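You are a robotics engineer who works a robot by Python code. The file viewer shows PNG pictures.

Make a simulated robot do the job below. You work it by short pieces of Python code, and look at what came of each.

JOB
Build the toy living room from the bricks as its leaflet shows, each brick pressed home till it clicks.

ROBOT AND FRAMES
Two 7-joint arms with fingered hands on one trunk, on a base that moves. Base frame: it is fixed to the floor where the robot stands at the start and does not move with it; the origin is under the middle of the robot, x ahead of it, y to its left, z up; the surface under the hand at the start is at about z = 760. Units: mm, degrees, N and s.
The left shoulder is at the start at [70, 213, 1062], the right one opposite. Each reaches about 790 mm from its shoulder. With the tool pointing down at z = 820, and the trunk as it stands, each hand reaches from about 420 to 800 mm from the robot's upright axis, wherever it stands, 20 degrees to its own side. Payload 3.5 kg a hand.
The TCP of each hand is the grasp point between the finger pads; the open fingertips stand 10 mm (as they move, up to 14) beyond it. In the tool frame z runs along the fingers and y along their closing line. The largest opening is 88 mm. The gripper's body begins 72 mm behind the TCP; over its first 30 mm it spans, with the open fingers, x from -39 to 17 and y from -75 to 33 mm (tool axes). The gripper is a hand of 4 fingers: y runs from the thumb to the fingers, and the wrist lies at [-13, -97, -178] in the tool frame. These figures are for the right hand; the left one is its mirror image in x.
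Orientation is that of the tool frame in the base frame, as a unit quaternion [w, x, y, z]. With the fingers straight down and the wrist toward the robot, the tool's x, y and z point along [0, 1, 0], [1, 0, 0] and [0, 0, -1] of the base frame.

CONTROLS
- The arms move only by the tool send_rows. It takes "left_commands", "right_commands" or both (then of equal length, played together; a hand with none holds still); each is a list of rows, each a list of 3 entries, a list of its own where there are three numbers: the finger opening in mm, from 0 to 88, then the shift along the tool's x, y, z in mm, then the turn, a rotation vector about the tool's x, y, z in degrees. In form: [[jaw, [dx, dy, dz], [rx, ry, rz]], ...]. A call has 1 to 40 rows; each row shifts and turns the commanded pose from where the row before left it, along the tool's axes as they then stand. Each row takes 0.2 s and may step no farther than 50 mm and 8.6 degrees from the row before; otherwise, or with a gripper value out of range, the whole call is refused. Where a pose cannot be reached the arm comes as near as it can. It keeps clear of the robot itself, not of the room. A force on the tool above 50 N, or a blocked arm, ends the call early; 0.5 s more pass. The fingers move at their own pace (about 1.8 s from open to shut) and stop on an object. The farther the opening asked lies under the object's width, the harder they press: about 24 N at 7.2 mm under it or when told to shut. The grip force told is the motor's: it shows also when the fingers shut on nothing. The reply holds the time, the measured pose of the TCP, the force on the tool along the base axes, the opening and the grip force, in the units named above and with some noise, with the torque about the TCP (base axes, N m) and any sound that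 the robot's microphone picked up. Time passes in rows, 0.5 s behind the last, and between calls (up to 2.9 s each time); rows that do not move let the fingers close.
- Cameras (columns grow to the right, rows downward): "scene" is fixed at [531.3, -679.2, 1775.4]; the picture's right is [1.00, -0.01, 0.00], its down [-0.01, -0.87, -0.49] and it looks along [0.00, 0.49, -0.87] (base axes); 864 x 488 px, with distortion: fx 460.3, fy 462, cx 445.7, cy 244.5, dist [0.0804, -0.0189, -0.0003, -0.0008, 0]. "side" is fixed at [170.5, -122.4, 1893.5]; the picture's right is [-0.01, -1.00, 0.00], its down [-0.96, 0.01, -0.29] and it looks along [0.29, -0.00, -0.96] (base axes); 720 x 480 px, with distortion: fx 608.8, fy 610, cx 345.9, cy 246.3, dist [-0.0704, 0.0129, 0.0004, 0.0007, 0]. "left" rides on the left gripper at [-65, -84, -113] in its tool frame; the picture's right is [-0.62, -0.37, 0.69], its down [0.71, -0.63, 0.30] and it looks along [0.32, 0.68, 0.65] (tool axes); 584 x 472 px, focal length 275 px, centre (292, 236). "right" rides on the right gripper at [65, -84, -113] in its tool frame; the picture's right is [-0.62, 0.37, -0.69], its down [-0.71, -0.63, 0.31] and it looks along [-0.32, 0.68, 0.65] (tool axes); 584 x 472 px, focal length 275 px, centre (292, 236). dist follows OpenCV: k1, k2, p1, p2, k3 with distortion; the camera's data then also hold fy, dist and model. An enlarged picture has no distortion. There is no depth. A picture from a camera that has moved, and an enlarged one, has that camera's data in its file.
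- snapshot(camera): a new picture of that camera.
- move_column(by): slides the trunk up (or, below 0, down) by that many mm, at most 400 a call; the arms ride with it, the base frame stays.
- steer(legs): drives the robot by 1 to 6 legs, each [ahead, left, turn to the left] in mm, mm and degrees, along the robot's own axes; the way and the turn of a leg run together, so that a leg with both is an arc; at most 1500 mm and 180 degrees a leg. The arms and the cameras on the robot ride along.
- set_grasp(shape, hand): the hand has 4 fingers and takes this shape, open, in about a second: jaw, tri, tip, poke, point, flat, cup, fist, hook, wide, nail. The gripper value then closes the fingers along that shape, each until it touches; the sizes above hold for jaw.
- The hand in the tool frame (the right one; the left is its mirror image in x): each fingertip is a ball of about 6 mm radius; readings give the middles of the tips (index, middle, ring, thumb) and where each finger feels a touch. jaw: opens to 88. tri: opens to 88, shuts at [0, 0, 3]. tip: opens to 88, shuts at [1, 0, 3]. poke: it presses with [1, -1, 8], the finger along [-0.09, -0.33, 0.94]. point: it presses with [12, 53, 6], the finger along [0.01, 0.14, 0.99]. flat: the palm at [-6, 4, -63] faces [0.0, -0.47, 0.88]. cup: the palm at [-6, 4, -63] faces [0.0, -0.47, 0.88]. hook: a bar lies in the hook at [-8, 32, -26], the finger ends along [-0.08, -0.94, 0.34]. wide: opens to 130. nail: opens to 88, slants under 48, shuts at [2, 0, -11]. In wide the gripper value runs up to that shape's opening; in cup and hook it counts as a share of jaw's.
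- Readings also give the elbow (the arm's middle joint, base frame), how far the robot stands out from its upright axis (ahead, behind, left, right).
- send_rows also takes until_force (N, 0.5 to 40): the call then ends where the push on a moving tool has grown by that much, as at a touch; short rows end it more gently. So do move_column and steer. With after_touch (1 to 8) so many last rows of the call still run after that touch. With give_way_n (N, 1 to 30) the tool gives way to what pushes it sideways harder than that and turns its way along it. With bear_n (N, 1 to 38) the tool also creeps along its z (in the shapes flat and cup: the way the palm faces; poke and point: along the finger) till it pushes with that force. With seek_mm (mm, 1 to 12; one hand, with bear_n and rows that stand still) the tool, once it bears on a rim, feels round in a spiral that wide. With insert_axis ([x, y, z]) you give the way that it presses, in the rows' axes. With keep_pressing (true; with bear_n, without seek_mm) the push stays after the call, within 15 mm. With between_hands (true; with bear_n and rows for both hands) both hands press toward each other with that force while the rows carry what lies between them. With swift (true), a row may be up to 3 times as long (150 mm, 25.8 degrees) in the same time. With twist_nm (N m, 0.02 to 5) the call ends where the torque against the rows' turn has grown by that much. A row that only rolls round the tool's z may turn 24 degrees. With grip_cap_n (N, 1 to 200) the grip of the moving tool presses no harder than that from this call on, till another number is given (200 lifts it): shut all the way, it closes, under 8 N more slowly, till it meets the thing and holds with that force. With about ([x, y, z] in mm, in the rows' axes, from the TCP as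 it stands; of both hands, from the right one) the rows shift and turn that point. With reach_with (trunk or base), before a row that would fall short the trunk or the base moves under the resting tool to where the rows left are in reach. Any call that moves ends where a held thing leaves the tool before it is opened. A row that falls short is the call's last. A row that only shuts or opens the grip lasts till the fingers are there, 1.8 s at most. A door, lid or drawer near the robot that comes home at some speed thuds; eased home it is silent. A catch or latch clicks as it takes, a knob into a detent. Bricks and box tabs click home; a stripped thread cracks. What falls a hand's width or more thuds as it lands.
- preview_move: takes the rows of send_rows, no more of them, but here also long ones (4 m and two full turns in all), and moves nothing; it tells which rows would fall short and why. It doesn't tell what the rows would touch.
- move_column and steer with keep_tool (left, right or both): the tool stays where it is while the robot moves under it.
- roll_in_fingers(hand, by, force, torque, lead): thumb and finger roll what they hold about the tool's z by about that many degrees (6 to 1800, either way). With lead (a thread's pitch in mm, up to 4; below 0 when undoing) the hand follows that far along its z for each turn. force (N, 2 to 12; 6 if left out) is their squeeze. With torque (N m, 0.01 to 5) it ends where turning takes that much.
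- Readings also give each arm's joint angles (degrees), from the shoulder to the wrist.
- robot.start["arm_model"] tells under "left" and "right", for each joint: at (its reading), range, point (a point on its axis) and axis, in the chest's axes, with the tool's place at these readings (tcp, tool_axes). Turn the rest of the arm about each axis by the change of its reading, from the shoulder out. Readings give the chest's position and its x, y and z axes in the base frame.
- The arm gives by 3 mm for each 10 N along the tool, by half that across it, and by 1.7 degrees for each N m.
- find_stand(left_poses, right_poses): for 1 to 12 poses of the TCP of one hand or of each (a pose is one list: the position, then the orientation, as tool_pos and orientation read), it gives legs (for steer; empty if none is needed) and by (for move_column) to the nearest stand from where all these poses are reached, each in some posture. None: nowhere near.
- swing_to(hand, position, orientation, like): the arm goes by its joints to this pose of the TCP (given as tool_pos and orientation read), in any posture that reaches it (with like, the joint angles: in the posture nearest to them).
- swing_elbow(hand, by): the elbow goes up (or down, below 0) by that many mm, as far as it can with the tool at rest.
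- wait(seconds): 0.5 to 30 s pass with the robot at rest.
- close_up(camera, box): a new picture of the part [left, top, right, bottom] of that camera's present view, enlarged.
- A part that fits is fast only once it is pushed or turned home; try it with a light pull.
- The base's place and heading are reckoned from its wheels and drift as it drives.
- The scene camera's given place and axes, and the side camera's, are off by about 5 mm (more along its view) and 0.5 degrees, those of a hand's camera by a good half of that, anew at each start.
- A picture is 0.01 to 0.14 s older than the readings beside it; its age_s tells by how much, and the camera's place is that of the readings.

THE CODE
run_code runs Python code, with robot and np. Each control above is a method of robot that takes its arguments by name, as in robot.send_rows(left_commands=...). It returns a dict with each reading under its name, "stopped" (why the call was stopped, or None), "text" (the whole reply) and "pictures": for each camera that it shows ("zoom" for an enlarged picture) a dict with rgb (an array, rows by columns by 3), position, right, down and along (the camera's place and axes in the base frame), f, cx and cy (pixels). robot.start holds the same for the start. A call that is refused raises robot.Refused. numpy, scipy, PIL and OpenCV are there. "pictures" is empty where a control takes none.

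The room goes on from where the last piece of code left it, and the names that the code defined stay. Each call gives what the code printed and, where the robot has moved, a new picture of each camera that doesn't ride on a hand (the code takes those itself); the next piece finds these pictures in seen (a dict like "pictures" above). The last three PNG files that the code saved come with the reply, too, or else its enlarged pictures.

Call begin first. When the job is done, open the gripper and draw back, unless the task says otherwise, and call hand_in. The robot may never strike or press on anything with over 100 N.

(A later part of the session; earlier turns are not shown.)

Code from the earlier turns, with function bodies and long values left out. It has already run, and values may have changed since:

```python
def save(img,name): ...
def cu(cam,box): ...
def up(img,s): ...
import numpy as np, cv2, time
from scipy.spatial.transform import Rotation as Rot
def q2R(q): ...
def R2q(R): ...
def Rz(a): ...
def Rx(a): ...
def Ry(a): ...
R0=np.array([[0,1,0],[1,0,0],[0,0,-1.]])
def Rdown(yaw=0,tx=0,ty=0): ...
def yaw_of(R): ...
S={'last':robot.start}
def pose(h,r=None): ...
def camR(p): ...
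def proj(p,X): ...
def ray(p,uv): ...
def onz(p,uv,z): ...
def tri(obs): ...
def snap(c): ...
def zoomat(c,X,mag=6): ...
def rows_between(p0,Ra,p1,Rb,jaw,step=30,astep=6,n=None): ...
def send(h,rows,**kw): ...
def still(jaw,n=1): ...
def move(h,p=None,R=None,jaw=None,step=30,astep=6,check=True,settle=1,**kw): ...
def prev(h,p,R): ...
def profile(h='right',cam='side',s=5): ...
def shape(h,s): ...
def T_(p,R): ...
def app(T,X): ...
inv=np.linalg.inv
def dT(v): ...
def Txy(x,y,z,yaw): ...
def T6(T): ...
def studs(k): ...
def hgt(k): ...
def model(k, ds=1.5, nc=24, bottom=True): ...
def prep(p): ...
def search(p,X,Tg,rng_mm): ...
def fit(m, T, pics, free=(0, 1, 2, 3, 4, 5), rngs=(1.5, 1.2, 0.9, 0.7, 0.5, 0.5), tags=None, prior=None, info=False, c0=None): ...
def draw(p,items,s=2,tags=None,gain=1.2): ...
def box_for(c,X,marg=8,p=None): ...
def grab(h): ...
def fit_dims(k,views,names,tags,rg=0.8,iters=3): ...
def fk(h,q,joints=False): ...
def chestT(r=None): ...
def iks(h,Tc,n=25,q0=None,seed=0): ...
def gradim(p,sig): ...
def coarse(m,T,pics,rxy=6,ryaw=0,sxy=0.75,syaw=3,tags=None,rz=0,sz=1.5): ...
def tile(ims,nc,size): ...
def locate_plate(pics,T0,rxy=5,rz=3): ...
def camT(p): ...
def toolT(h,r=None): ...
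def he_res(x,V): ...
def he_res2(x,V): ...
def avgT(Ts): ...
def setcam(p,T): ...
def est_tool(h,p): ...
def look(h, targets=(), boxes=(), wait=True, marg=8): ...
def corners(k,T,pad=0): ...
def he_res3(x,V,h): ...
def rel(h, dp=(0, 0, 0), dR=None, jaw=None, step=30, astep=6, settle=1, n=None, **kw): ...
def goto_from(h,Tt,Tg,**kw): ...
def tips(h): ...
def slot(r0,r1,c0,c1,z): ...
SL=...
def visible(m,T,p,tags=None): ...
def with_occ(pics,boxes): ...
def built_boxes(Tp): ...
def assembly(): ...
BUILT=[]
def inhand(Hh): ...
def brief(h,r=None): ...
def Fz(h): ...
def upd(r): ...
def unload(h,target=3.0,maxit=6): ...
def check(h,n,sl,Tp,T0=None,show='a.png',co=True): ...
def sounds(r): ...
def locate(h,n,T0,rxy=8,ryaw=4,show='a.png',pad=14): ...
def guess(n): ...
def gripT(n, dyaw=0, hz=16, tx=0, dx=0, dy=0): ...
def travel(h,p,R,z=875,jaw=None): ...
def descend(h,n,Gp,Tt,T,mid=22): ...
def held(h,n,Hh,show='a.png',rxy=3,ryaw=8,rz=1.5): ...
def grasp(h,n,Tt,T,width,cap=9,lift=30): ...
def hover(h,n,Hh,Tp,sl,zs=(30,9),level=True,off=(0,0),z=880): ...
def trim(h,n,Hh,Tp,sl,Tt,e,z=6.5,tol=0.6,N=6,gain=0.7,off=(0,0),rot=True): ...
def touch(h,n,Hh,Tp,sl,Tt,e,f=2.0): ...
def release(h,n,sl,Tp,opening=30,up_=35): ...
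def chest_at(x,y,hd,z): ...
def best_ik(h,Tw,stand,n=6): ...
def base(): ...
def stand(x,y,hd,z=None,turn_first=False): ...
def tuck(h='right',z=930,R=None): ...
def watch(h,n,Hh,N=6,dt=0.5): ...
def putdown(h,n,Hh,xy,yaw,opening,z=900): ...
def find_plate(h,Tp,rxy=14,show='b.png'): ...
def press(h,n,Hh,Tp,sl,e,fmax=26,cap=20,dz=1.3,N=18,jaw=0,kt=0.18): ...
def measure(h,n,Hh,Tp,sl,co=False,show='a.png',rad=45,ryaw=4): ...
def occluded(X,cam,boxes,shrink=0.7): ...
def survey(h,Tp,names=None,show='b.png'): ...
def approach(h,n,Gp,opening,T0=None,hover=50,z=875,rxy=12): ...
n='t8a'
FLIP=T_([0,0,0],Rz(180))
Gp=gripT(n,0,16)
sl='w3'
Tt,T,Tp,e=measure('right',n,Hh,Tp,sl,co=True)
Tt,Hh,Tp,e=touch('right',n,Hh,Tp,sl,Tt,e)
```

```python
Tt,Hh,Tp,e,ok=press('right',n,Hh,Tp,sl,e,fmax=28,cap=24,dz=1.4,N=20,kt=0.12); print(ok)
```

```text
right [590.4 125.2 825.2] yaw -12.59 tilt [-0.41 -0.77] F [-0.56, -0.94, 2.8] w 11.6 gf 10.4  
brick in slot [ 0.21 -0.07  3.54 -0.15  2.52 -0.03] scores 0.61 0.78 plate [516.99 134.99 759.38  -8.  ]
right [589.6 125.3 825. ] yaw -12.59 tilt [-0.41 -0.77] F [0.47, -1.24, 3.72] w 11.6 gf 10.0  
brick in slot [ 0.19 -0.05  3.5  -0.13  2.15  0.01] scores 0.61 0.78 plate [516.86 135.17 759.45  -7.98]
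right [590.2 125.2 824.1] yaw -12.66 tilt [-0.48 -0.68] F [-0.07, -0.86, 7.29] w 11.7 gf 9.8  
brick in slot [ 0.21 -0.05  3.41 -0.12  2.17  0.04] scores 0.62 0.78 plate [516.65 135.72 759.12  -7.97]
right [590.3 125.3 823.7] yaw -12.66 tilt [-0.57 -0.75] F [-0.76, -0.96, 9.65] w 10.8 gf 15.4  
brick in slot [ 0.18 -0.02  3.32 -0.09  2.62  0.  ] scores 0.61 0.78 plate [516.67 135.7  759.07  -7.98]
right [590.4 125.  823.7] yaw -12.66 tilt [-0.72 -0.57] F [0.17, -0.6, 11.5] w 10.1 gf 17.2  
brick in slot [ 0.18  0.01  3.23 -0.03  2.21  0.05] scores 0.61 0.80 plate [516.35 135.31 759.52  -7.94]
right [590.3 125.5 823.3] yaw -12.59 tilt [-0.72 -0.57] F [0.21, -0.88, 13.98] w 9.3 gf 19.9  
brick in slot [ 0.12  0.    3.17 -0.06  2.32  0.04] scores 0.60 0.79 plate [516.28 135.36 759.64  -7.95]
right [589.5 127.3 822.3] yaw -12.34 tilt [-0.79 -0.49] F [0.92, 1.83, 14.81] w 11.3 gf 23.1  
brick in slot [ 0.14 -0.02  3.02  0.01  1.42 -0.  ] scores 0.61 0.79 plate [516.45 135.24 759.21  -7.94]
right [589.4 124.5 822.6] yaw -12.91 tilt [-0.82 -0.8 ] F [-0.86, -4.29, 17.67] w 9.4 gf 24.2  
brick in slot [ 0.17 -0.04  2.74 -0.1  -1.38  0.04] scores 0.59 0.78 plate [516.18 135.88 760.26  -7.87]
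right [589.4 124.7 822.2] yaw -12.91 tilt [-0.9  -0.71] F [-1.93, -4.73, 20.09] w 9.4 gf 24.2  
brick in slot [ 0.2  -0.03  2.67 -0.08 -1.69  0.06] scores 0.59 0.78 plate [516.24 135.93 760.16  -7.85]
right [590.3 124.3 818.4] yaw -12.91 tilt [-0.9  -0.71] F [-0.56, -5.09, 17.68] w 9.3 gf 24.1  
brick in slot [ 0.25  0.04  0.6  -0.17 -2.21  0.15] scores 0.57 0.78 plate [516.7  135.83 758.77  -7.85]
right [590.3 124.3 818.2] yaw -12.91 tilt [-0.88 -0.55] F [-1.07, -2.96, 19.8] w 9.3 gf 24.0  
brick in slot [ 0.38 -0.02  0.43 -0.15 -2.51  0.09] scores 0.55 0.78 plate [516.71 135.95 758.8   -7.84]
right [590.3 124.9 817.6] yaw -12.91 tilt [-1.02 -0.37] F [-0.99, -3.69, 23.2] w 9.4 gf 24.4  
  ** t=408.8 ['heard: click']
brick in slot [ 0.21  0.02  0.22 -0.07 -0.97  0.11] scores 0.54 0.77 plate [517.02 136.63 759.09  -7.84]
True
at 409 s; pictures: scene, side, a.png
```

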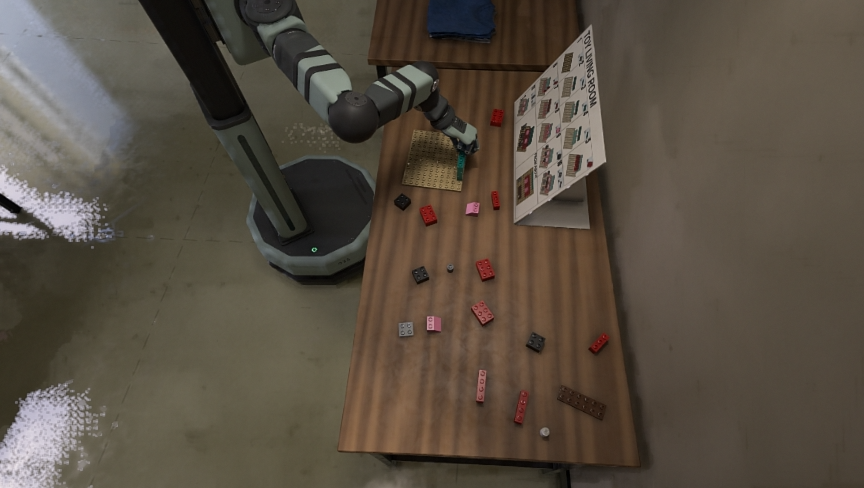

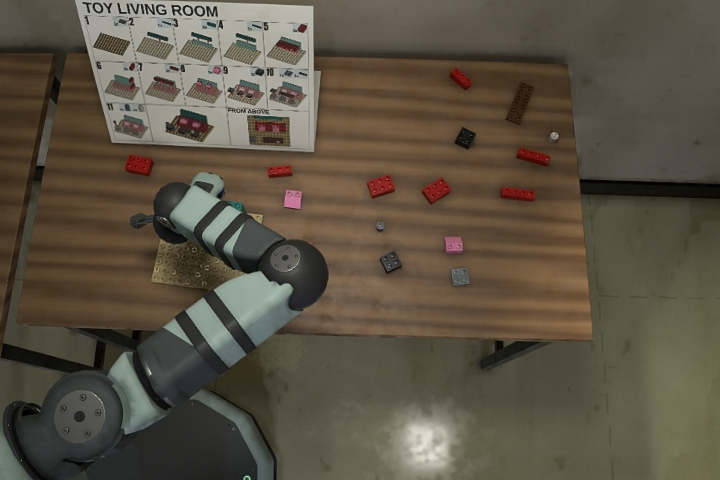

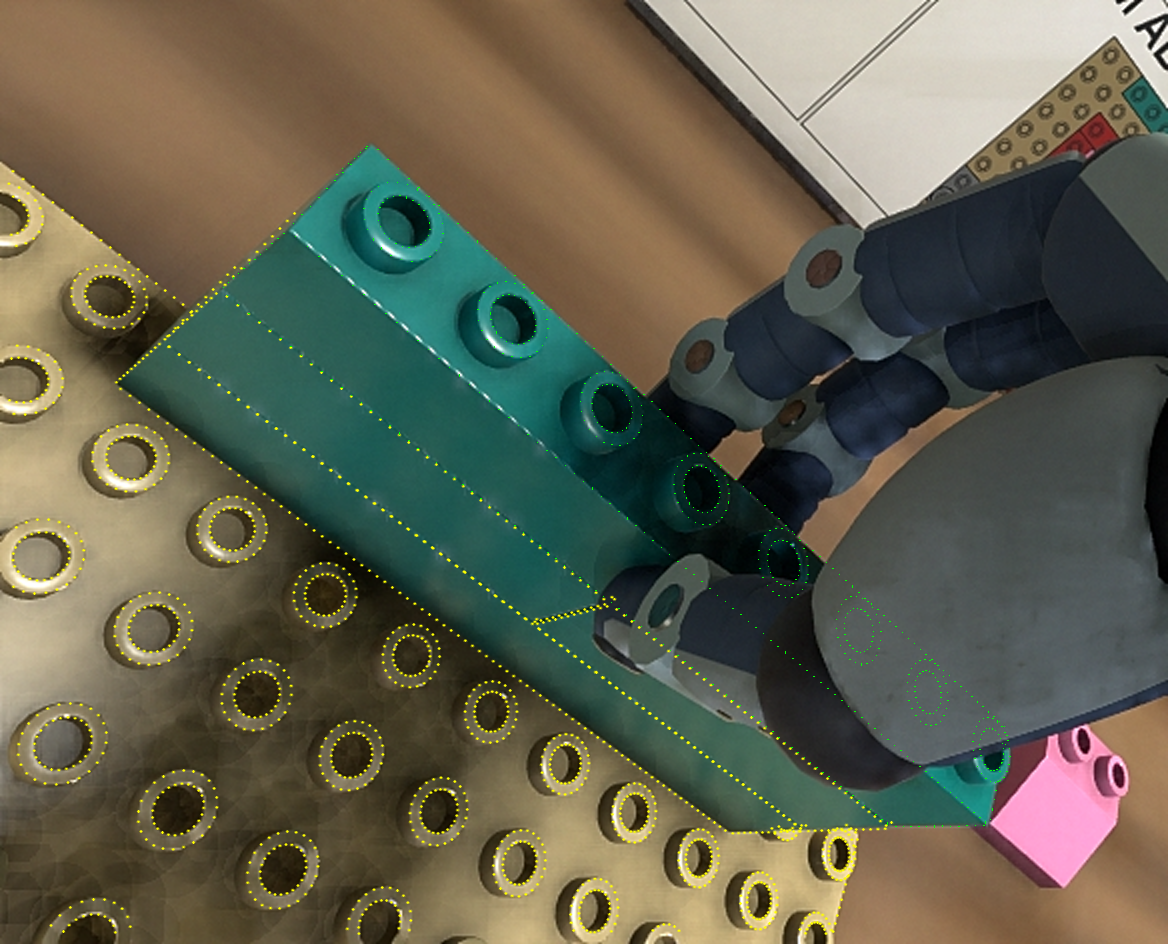

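```python
Tt,T,Tp,e=release('right',n,sl,Tp); BUILT.append((n,sl))
OFF=np.array([1.3,-5.6])
rel('right',[-20,0,30]); shape('right','tip'); send('right',still(62,5))
n='r6a'; Gp=gripT(n,0,15.9,tx=-7.5,dy=0.4)
Tt,T=approach('right',n,Gp,62,z=890,rxy=6)
Tt,T=descend('right',n,Gp,Tt,T); tips('right')
```

```text
right [588.5 124.  820.3] yaw -12.66 tilt [-0.39 -0.61] F [0.85, 0.2, 3.95] w 8.7 gf 23.7  
right [589.5 122.  818.9] yaw -12.66 tilt [-0.41 -0.77] F [0.05, 0.35, 1.03] w 32.1 gf 0.1  
brick in slot [-0.09  0.14  0.15  0.27  0.06  0.17] scores 0.54 0.78 plate [515.25 135.38 758.67  -7.14]
r6a at [692.17 284.17 758.9    0.     0.    76.6 ] scores 0.45 0.80
offset from survey [ 2.31 -5.63] joints [82.7, 64.0, 75.3, 72.0, 30.0, -27.9, -116.8]
r6a at [692.26 284.14 758.47   0.     0.    76.74] scores 0.40 0.76
right [692.6 286.9 773.8] yaw 76.76 tilt [-7.5   0.06] F [0.1, 0.1, 0.0] w 65.0 gf 0.1  
r6a at [691.58 284.72 759.14   0.     0.    76.64] scores 0.39 0.73
grip error (brick frame) [ 0.64 -0.11 -0.45]
  tips [[1.3, 37.1, 4.5], [-6.2, -3.0, -39.8], [-21.1, -6.1, -46.8], [0.2, -38.2, 2.2]] []
at 433 s; pictures: scene, side, a.png
```

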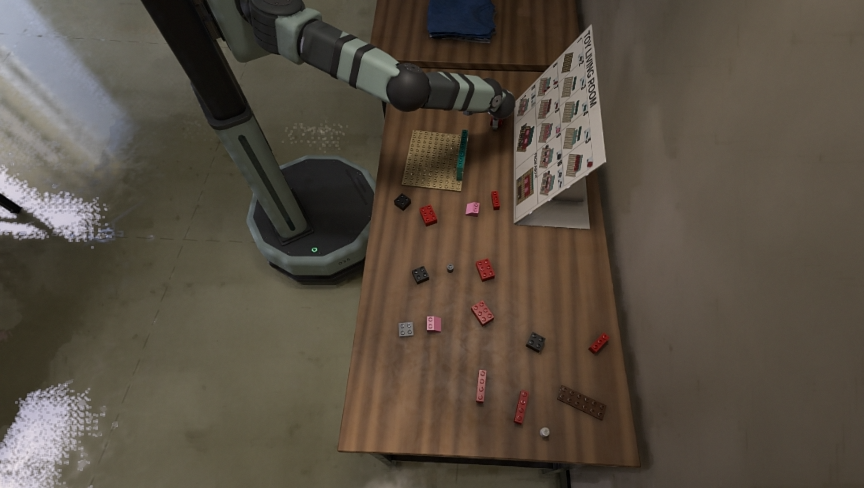

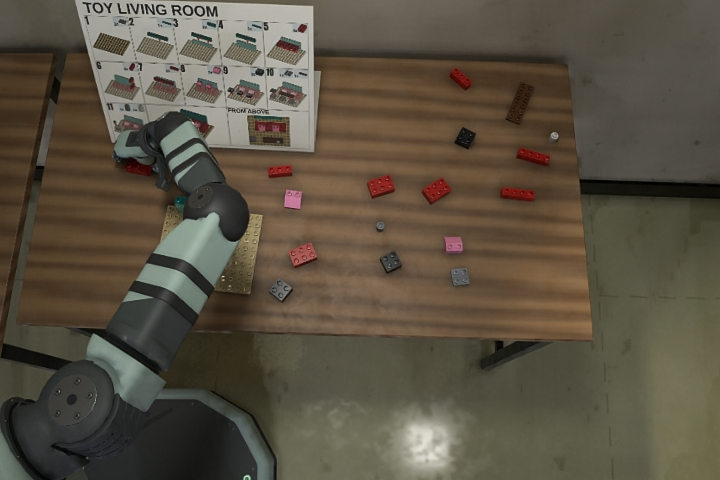

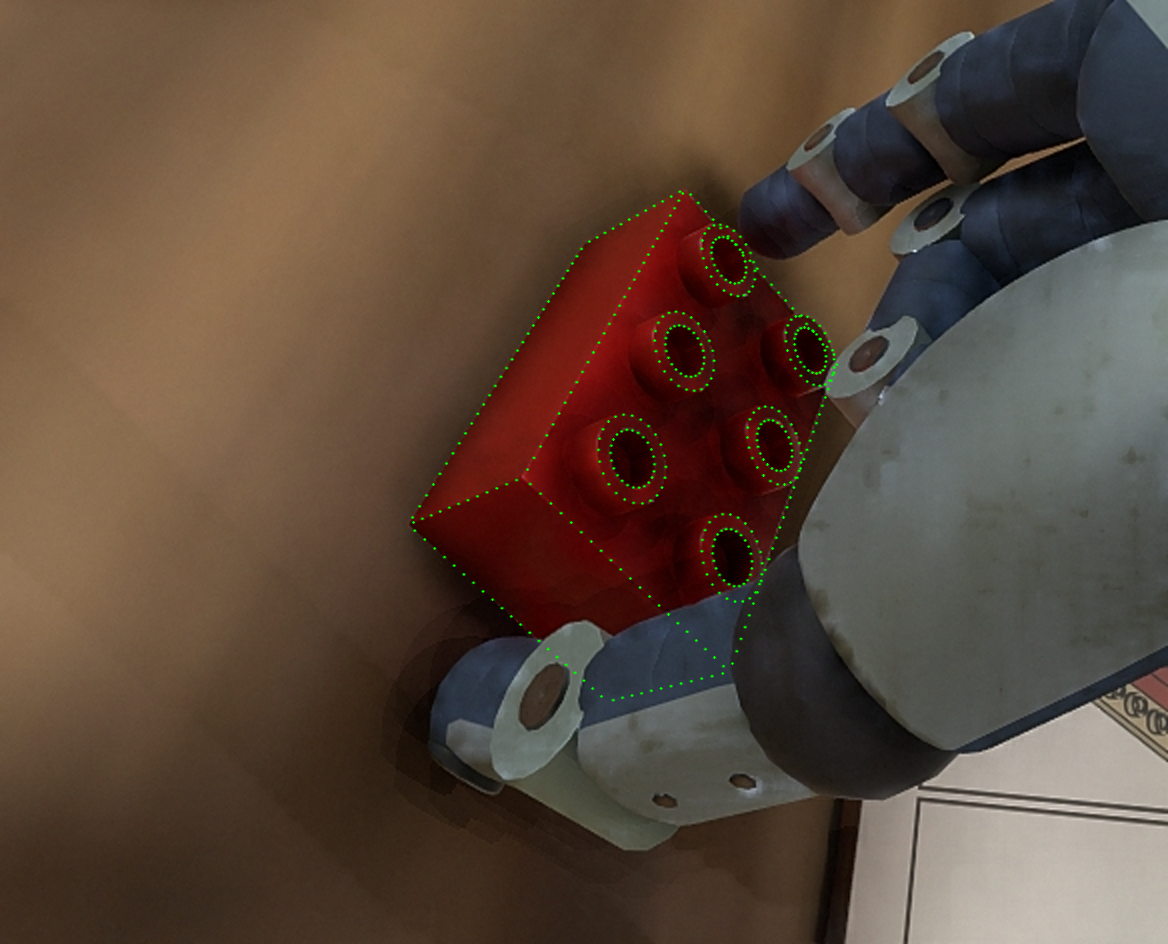

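```python
Hh=grasp('right',n,Tt,T,48,cap=8); Hh=watch('right',n,Hh,3); tips('right')
def rel_tool(Hh): 
    Tq=inv(Hh); R=Tq[:3,:3]; print('tool in brick',Tq[:3,3],'lean',Rot.from_matrix(R0.T@R).as_rotvec(degrees=True))
rel_tool(Hh)
```

```text
right [692.3 286.9 773.9] yaw 76.76 tilt [-7.5   0.06] F [0.11, -0.2, 0.81] w 42.3 gf 7.8  
  tips [[-0.2, 27.0, 3.6], [-7.1, -1.8, -48.9], [-21.4, -3.7, -54.8], [0.2, -27.9, 3.0]] ['right_touch: [[0.2, 24.5, 2.0], -, -, [-0.7, -23.7, 3.3]]']
held [692.06 286.97 759.11  -0.01  -0.37  77.17] score 0.74 tool in brick [-1.17  0.   15.32]
right [692.5 284.7 802.8] yaw 76.76 tilt [-7.5   0.06] F [-1.3, 0.1, 0.4] w 41.8 gf 7.9  
held [692.51 285.86 786.82  -0.13  -1.02  76.85] score 0.76 tool in brick [-0.91 -0.17 15.74]
held [692.5  285.85 786.77  -0.18  -1.    76.84] score 0.75 tool in brick [-0.91 -0.18 15.73]
held [692.52 285.86 786.77  -0.16  -0.98  76.84] score 0.75 tool in brick [-0.92 -0.17 15.73]
held [692.5  285.83 786.79  -0.18  -0.98  76.83] score 0.74 tool in brick [-0.89 -0.18 15.71]
  tips [[-0.3, 27.4, 2.6], [-7.1, -1.8, -48.9], [-21.4, -3.7, -54.8], [0.2, -27.9, 3.0]] ['right_touch: [[0.7, 24.4, 1.9], -, -, [0.2, -23.7, 2.9]]']
tool in brick [-0.89 -0.18 15.71] lean [-6.55  0.25  0.1 ]
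at 441 s; pictures: scene, side, a.png
```

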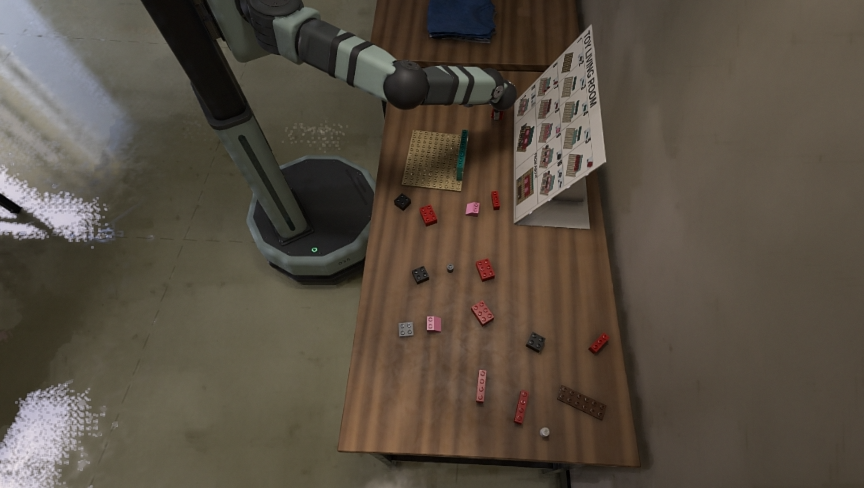

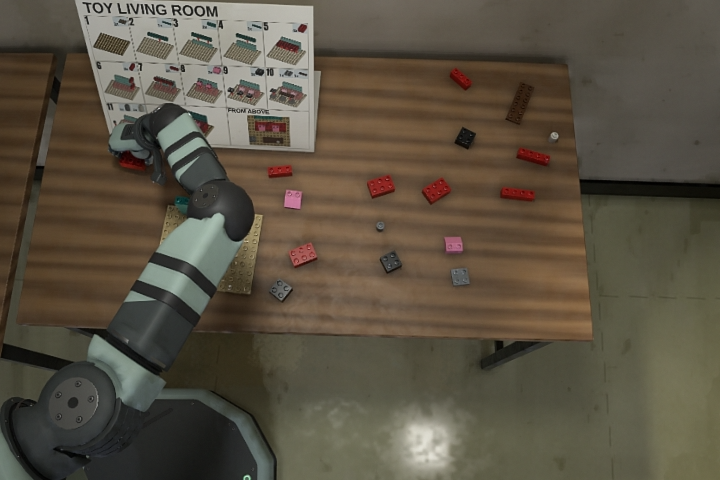

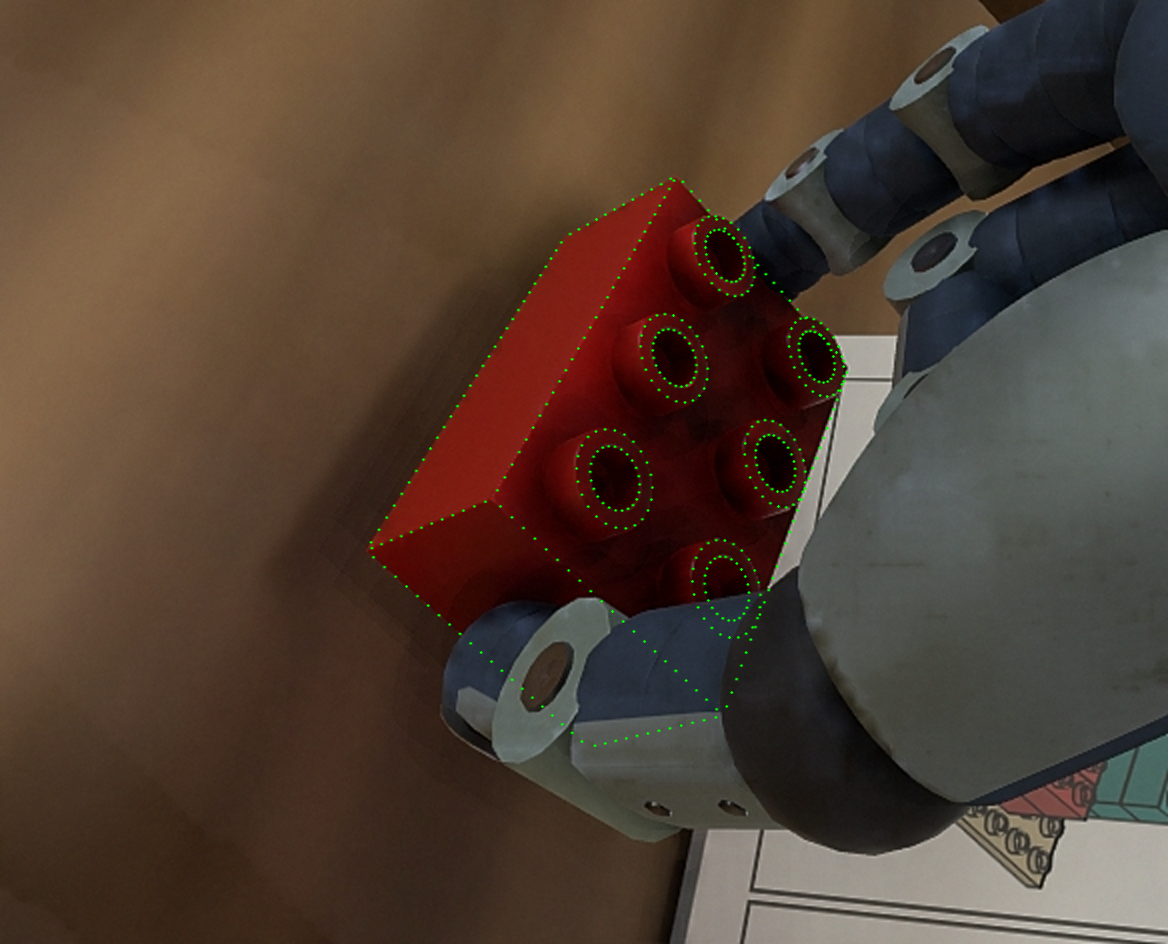

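```python
move('right',[640,280,830],None); travel('right',[570,200,900],Rdown(30,-7),z=900)
stand(0,228,0,turn_first=True)
move('right',[500,50,900],Rdown(-8,-7)); Tp=find_plate('right',Tp); Hh=held('right',n,Hh)
sl='s3'
Tt,Hh,Tp,e=hover('right',n,Hh,Tp,sl,zs=(55,25,10),off=(-5,0),z=900); print(S['last']['right_joint angles']); rel_tool(Hh)
z=zoomat('scene',app(Tp@SL[sl],[20,16,20]),6); save(up(z['rgb'],2),'c.png')
```

```text
base [ -0.6 233.4  -0.2] None
plate [514.28 130.52 759.28   0.05   0.11  -7.82] moved [-0.96 -4.86 -0.68] 0.55 0.64
held [499.81  50.21 883.97  -0.35  -0.8   -7.83] score 0.75 tool in brick [-0.96 -0.02 15.9 ]
brick in slot [-3.93 -0.27 56.3   0.74  0.3  -1.17] scores 0.76 0.80 plate [514.37 129.8  759.4   -7.75]
right [524.5  81.2 805.9] yaw -6.80 tilt [-6.35 -0.27] F [-0.2, -0.4, -0.2] w 41.5 gf 8.2  
brick in slot [-6.83 -0.28 24.49 -0.83 -0.1   1.21] scores 0.76 0.78 plate [514.25 130.11 759.25  -7.79]
right [527.   79.8 791. ] yaw -7.74 tilt [-6.15  0.42] F [0.0, 0.5, -1.4] w 41.5 gf 7.8  
brick in slot [-4.37 -0.33  9.92  0.09  0.19 -0.  ] scores 0.69 0.74 plate [513.73 131.17 759.21  -7.72]
[91.7, 31.4, 59.8, 105.8, 50.3, 48.6, -15.1]
tool in brick [-0.71 -0.15 15.56] lean [-6.37  0.43  0.09]
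at 460 s; pictures: scene, side, b.png, a.png, c.png
```

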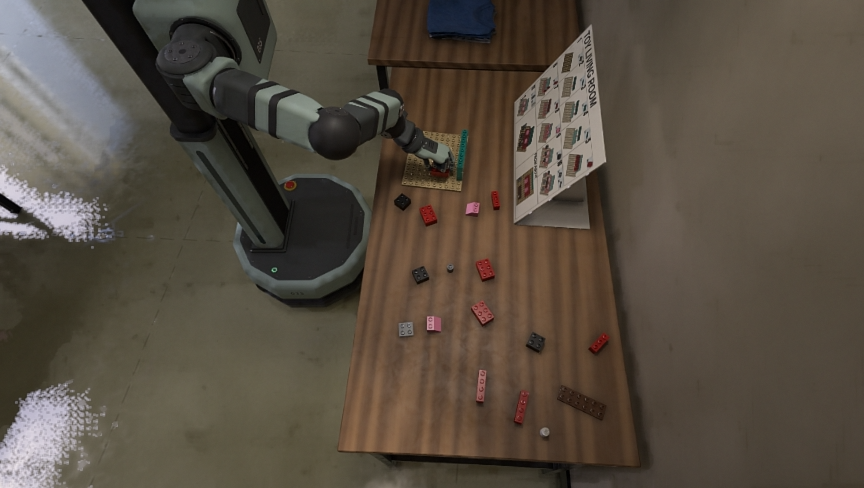

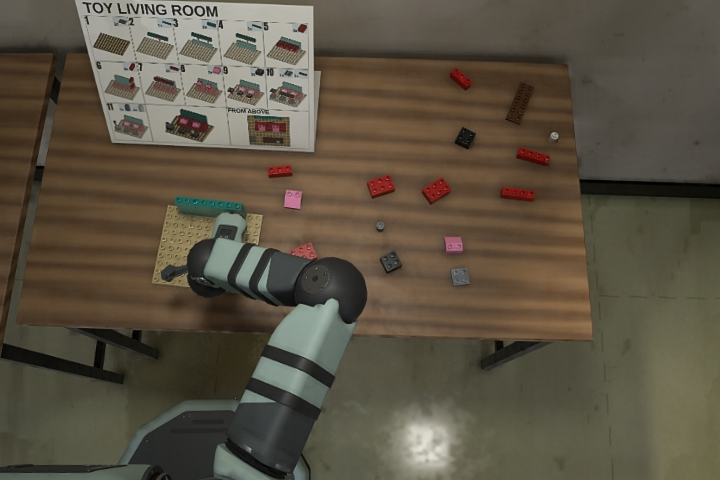

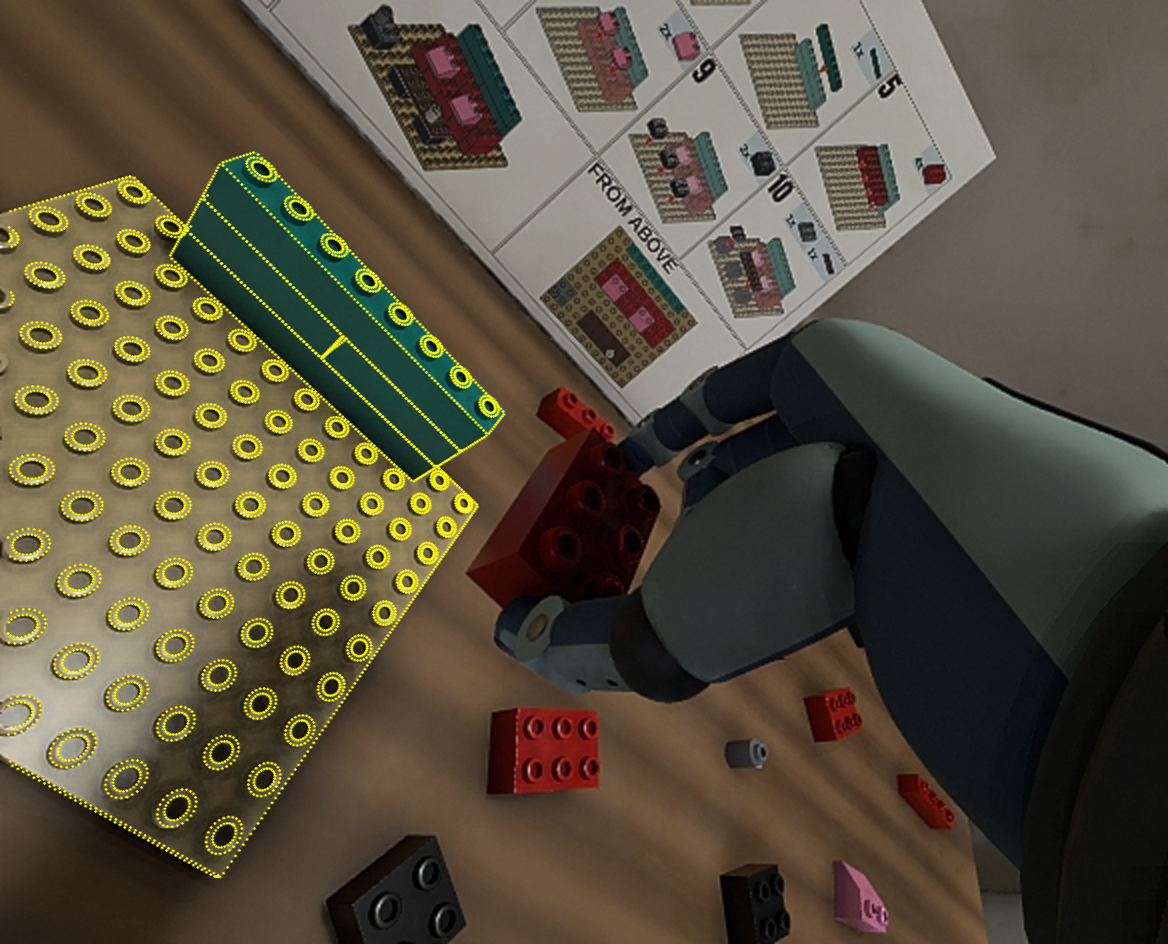

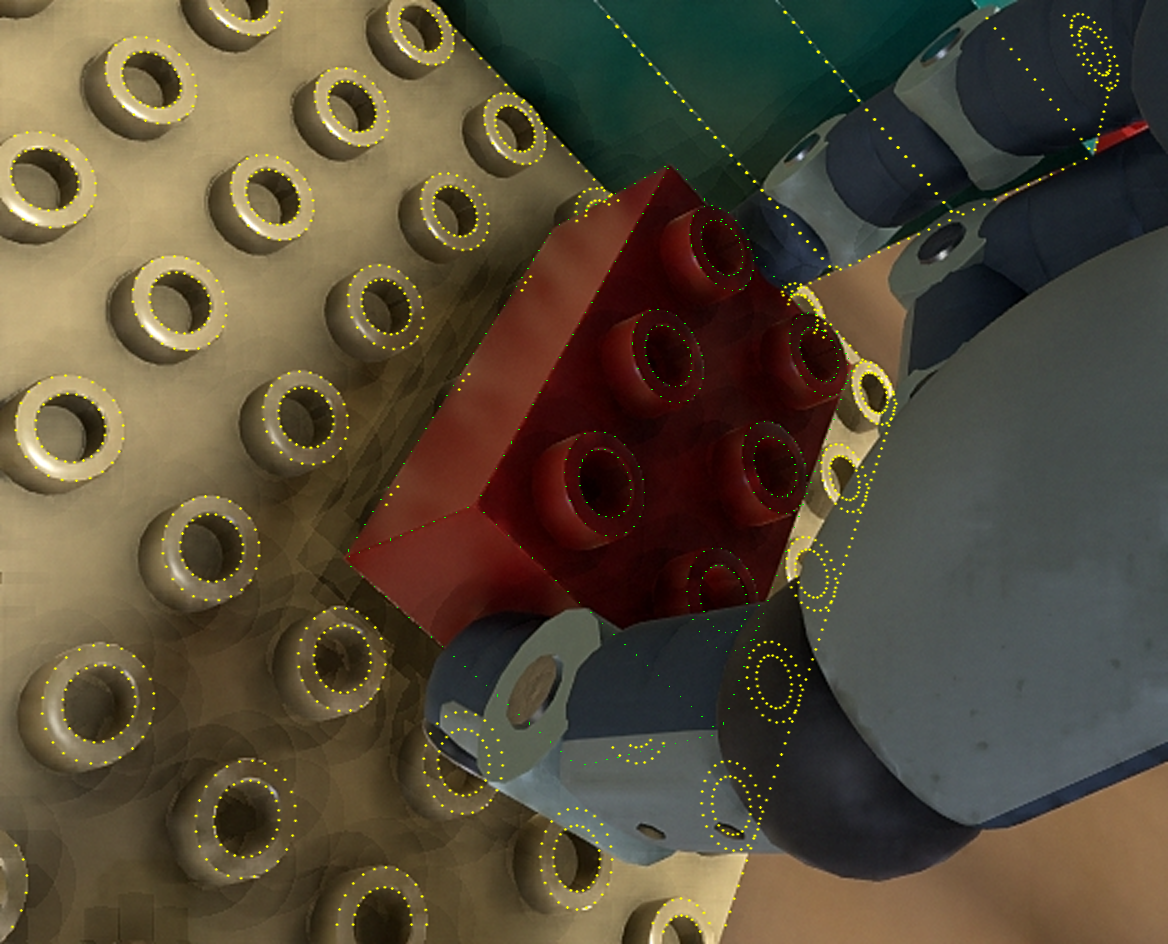

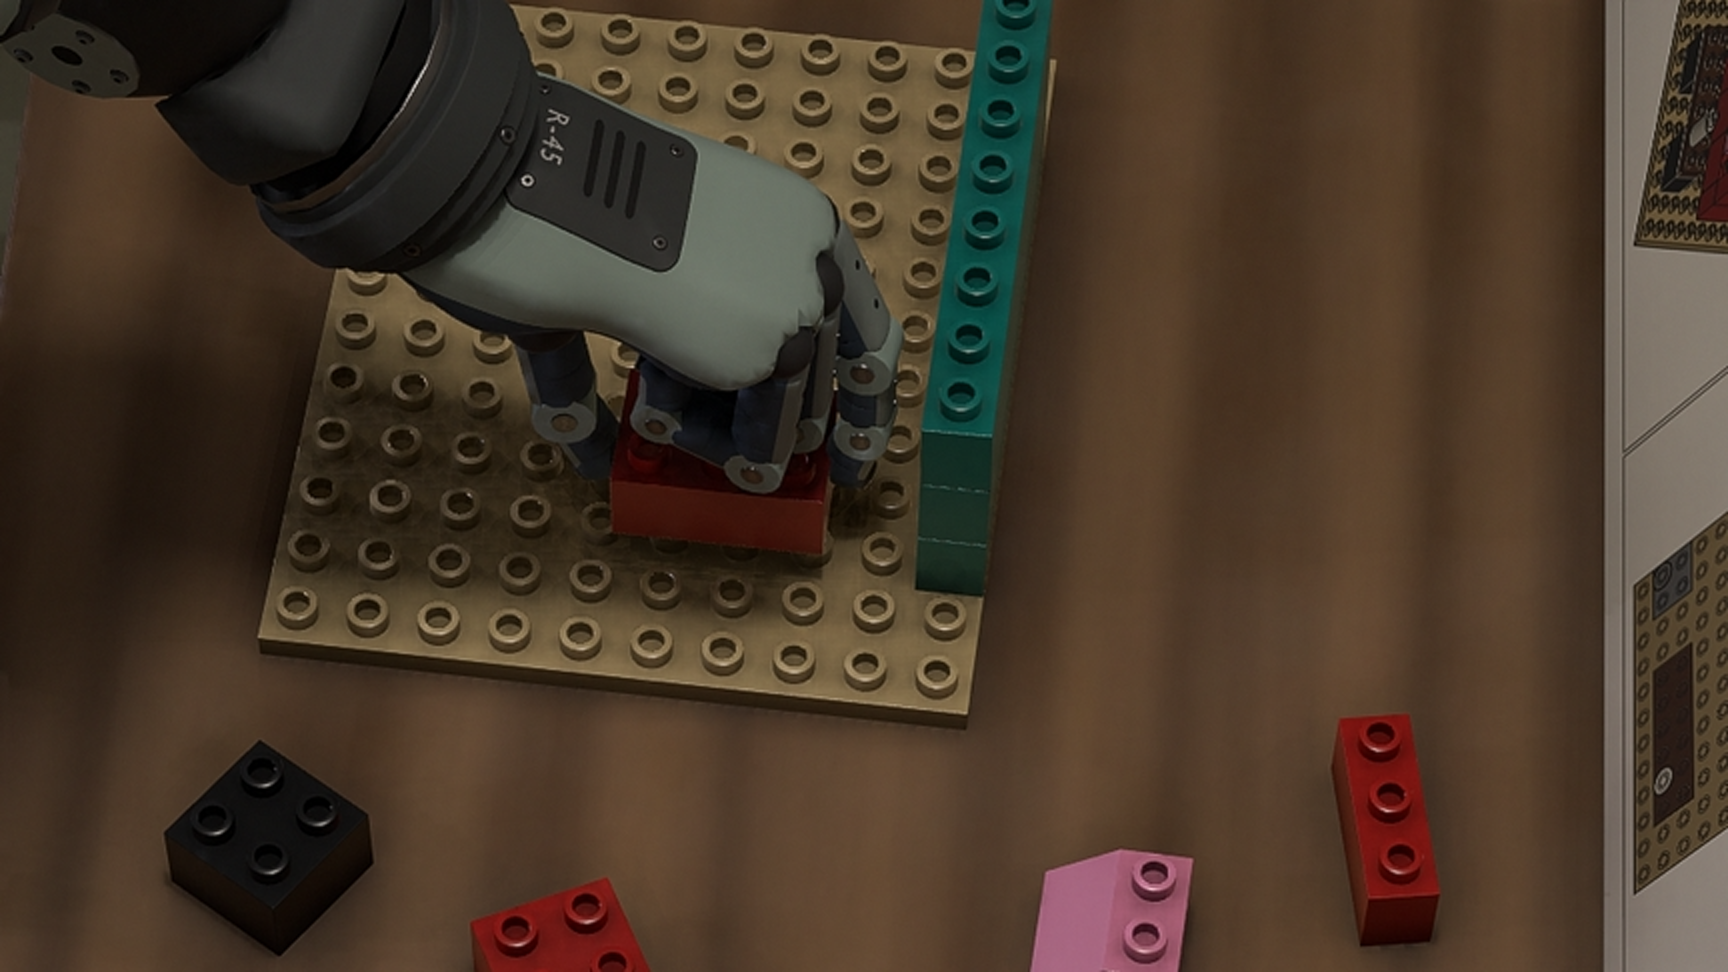

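```python
def scene_at(sl,name='c.png',mag=6,crop=True):
    z=zoomat('scene',app(Tp@SL[sl],[10,16,20]),mag); im=np.clip(z['rgb']*1.5,0,255).astype(np.uint8)
    if crop: im=im[80:410,200:660]
    save(up(im,2.5 if crop else 2),name)
Tt,Hh,Tp,e=trim('right',n,Hh,Tp,sl,Tt,e,gain=0.6,N=8,z=7)
Tt,Hh,Tp,e=touch('right',n,Hh,Tp,sl,Tt,e); tips('right'); scene_at(sl)
```

```text
brick in slot [-1.64  0.3   9.3   0.85  0.41 -1.1 ] scores 0.70 0.74 plate [514.07 130.63 759.21  -7.75]
brick in slot [-0.62 -0.05  6.67 -0.22  0.14  0.91] scores 0.71 0.74 plate [514.15 130.3  758.92  -7.79]
brick in slot [-0.18 -0.36  8.16  0.23  0.26  0.22] scores 0.71 0.74 plate [513.81 130.61 759.33  -7.82]
brick in slot [-0.16 -0.53  6.49  0.38  0.33  0.04] scores 0.71 0.74 plate [513.95 130.41 759.26  -7.78]
right [530.4  79.8 785.7] yaw -7.42 tilt [-6.06  0.47] F [0.3, 0.5, 0.3] w 42.0 gf 7.8 STOP: stopped in row 10 (right hand): the force on the tool changed by as much as was asked; the 
brick in slot [ 0.27 -0.11  3.36  0.28 -0.    0.03] scores 0.71 0.72 plate [513.88 130.19 758.86  -7.84]
  tips [[-0.3, 27.4, 2.6], [-7.1, -1.8, -48.9], [-21.3, -3.9, -55.1], [-0.1, -28.1, 3.4]] ['right_touch: [[0.5, 24.9, 3.5], -, -, [0.0, -23.8, 2.1]]']
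at 468 s; pictures: scene, side, a.png, c.png
```

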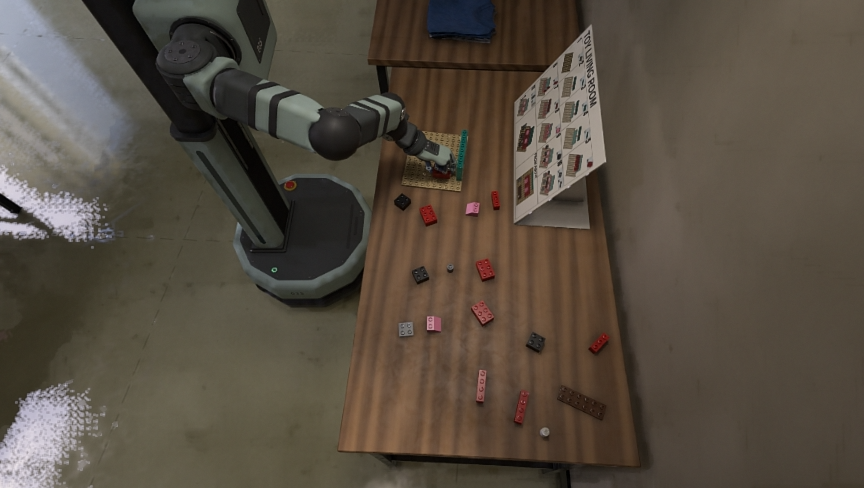

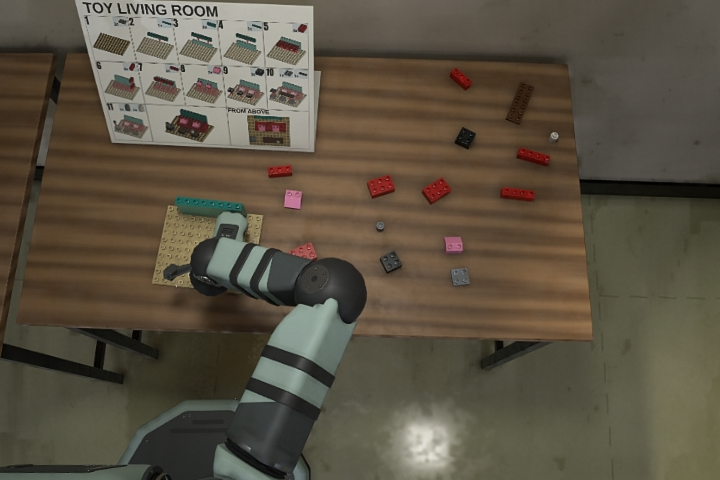

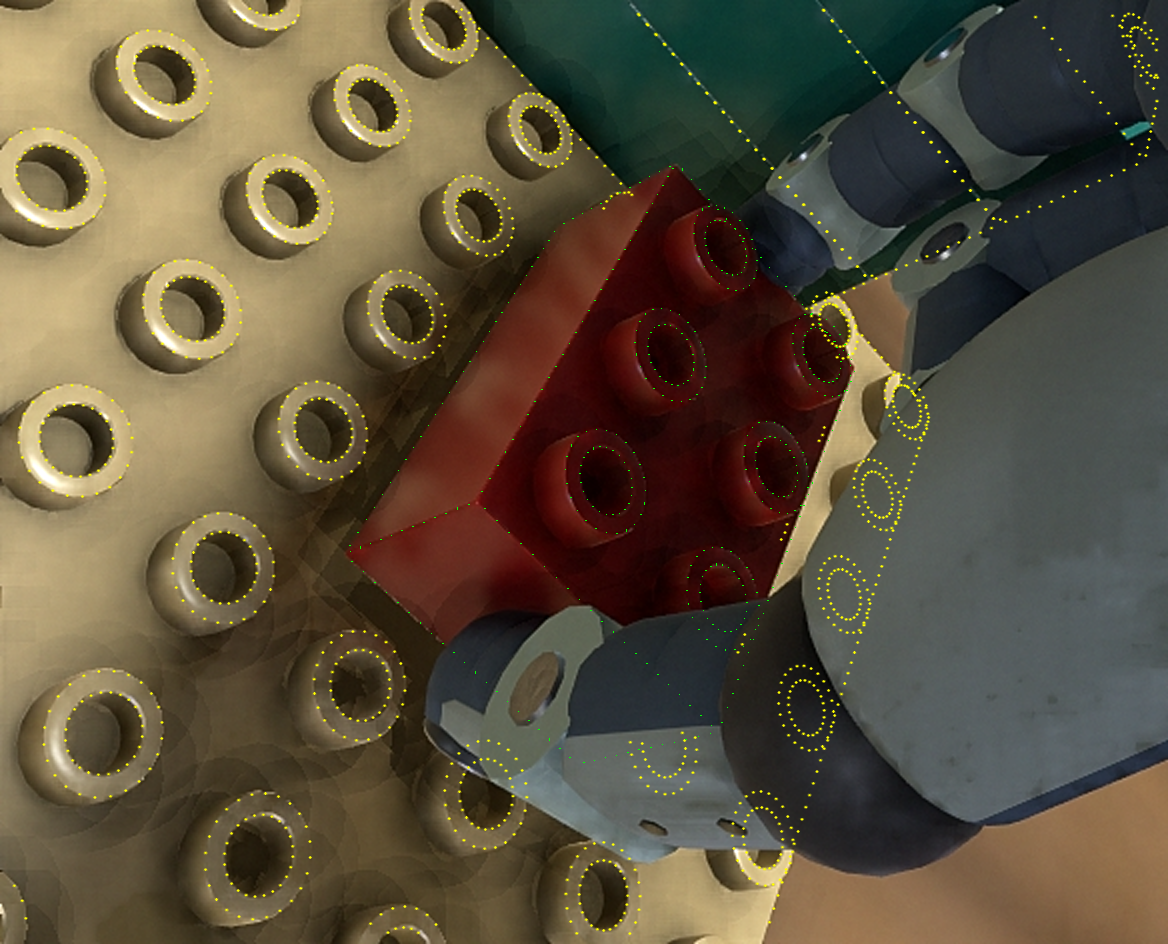

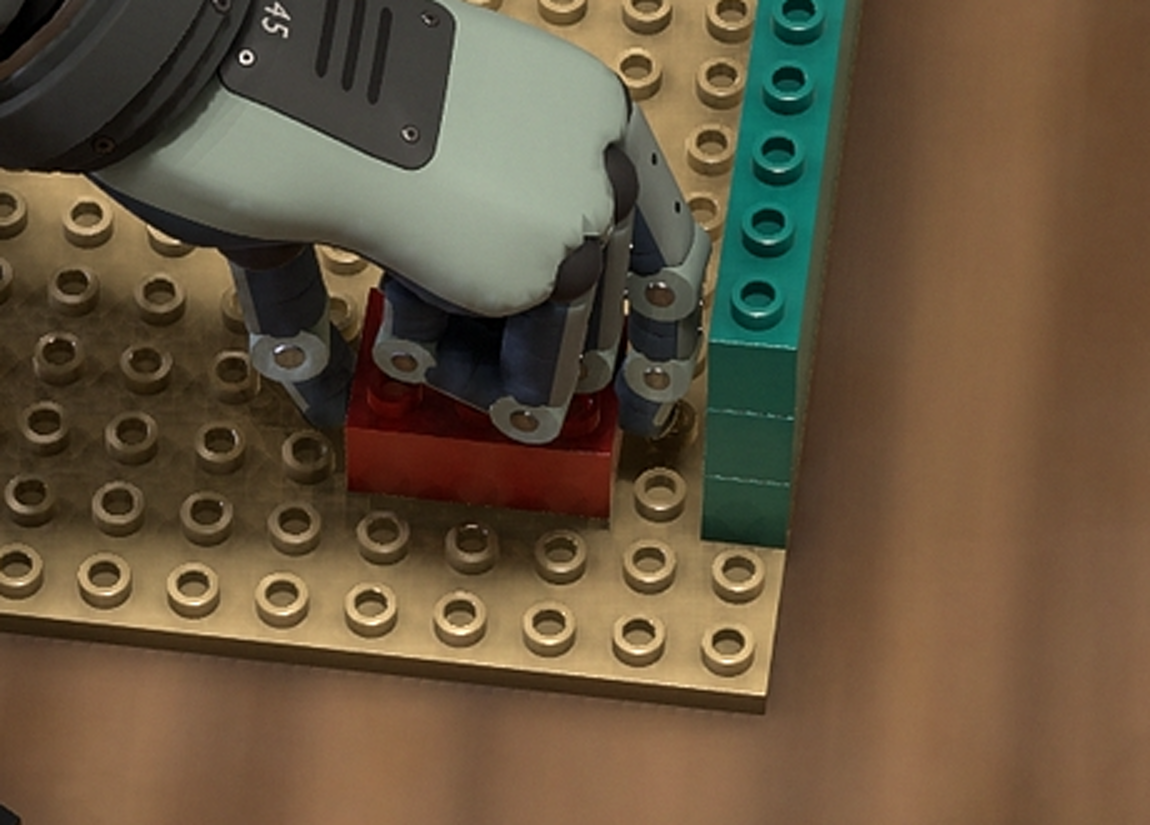

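```python
Tt,Hh,Tp,e,ok=press('right',n,Hh,Tp,sl,e,fmax=22,cap=20,dz=1.3,N=18,jaw=30); print(ok); tips('right'); rel_tool(Hh); scene_at(sl)
```

```text
right [530.5  79.7 785.2] yaw -7.49 tilt [-6.06  0.48] F [-0.66, -0.11, 2.93] w 41.7 gf 9.7  
brick in slot [ 0.25 -0.1   3.25  0.27 -0.15  0.03] scores 0.69 0.72 plate [513.85 130.16 759.27  -7.84]
right [530.2  79.8 784.4] yaw -7.49 tilt [-6.06  0.48] F [-0.77, -0.14, 4.4] w 41.7 gf 10.3  
brick in slot [ 0.27 -0.08  3.22 -0.06 -0.25  0.08] scores 0.70 0.72 plate [513.69 130.16 758.97  -7.83]
right [529.7  78.9 784.4] yaw -7.50 tilt [-6.21  0.65] F [-1.21, -0.02, 6.91] w 41.7 gf 9.9  
brick in slot [ 0.07 -0.03  3.29 -0.39 -0.3   0.06] scores 0.69 0.72 plate [513.44 129.48 759.53  -7.85]
right [529.7  79.1 784.1] yaw -7.42 tilt [-6.22  0.48] F [-0.92, -0.08, 7.09] w 41.0 gf 14.5  
brick in slot [ 0.18 -0.05  3.11 -0.26 -0.32 -0.  ] scores 0.68 0.72 plate [513.42 129.47 759.43  -7.85]
right [530.2  80.8 783.5] yaw -7.42 tilt [-6.39  0.5 ] F [-1.44, -0.41, 9.39] w 40.7 gf 13.8  
brick in slot [ 0.34 -0.1   2.84 -0.38 -0.51  0.05] scores 0.69 0.72 plate [513.6  130.8  759.54  -7.89]
right [529.3  79.9 782.2] yaw -7.58 tilt [-6.38  0.5 ] F [-1.51, -1.42, 10.79] w 39.8 gf 17.5  
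brick in slot [ 0.24 -0.1   2.8  -0.78 -0.4   0.04] scores 0.70 0.72 plate [513.04 130.68 759.51  -7.8 ]
right [531.4  80.  781.5] yaw -7.42 tilt [-6.39  0.5 ] F [-1.76, -0.88, 13.14] w 39.1 gf 19.3  
brick in slot [ 0.23 -0.05  2.72 -1.18 -0.58  0.05] scores 0.70 0.71 plate [514.34 129.54 758.87  -7.87]
right [531.4  80.1 781.1] yaw -7.42 tilt [-6.39  0.5 ] F [-0.97, -0.51, 15.27] w 39.0 gf 19.8  
brick in slot [ 0.6  -0.18  2.06 -2.71 -0.84  0.11] scores 0.68 0.72 plate [514.27 129.55 758.87  -7.8 ]
right [531.4  80.1 781.1] yaw -7.42 tilt [-6.39  0.5 ] F [-1.35, -0.82, 14.6] w 39.0 gf 20.0  
brick in slot [ 0.52 -0.17  2.09 -2.75 -0.77  0.1 ] scores 0.72 0.72 plate [514.37 129.55 758.83  -7.8 ]
right [530.8  80.1 781.2] yaw -7.42 tilt [-6.39  0.5 ] F [-1.57, -0.71, 16.94] w 39.0 gf 20.2  
brick in slot [ 0.5  -0.18  1.98 -3.33 -0.77  0.06] scores 0.70 0.72 plate [513.57 130.6  759.22  -7.74]
right [530.7  80.3 780.9] yaw -7.58 tilt [-6.38  0.5 ] F [-1.67, -1.29, 20.91] w 39.3 gf 19.9  
brick in slot [ 0.46 -0.19  1.94 -3.58 -0.76  0.05] scores 0.73 0.72 plate [513.67 130.67 759.23  -7.79]
right [531.4  81.  780.6] yaw -7.58 tilt [-6.38  0.5 ] F [-3.32, -0.88, 22.48] w 39.3 gf 20.3  
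brick in slot [ 0.45 -0.2   1.68 -4.54 -0.65  0.04] scores 0.72 0.72 plate [513.9  130.89 759.22  -7.78]
False
  tips [[1.5, 26.0, 2.7], [-7.1, -1.8, -48.9], [-21.3, -3.9, -55.1], [-0.5, -26.6, 2.2]] ['right_touch: [[1.3, 24.1, 2.8], -, -, [-0.8, -25.8, 3.7]]']
tool in brick [-0.6  -0.47 13.42] lean [-5.66  5.18  0.03]
at 485 s; pictures: scene, side, a.png, c.png
```

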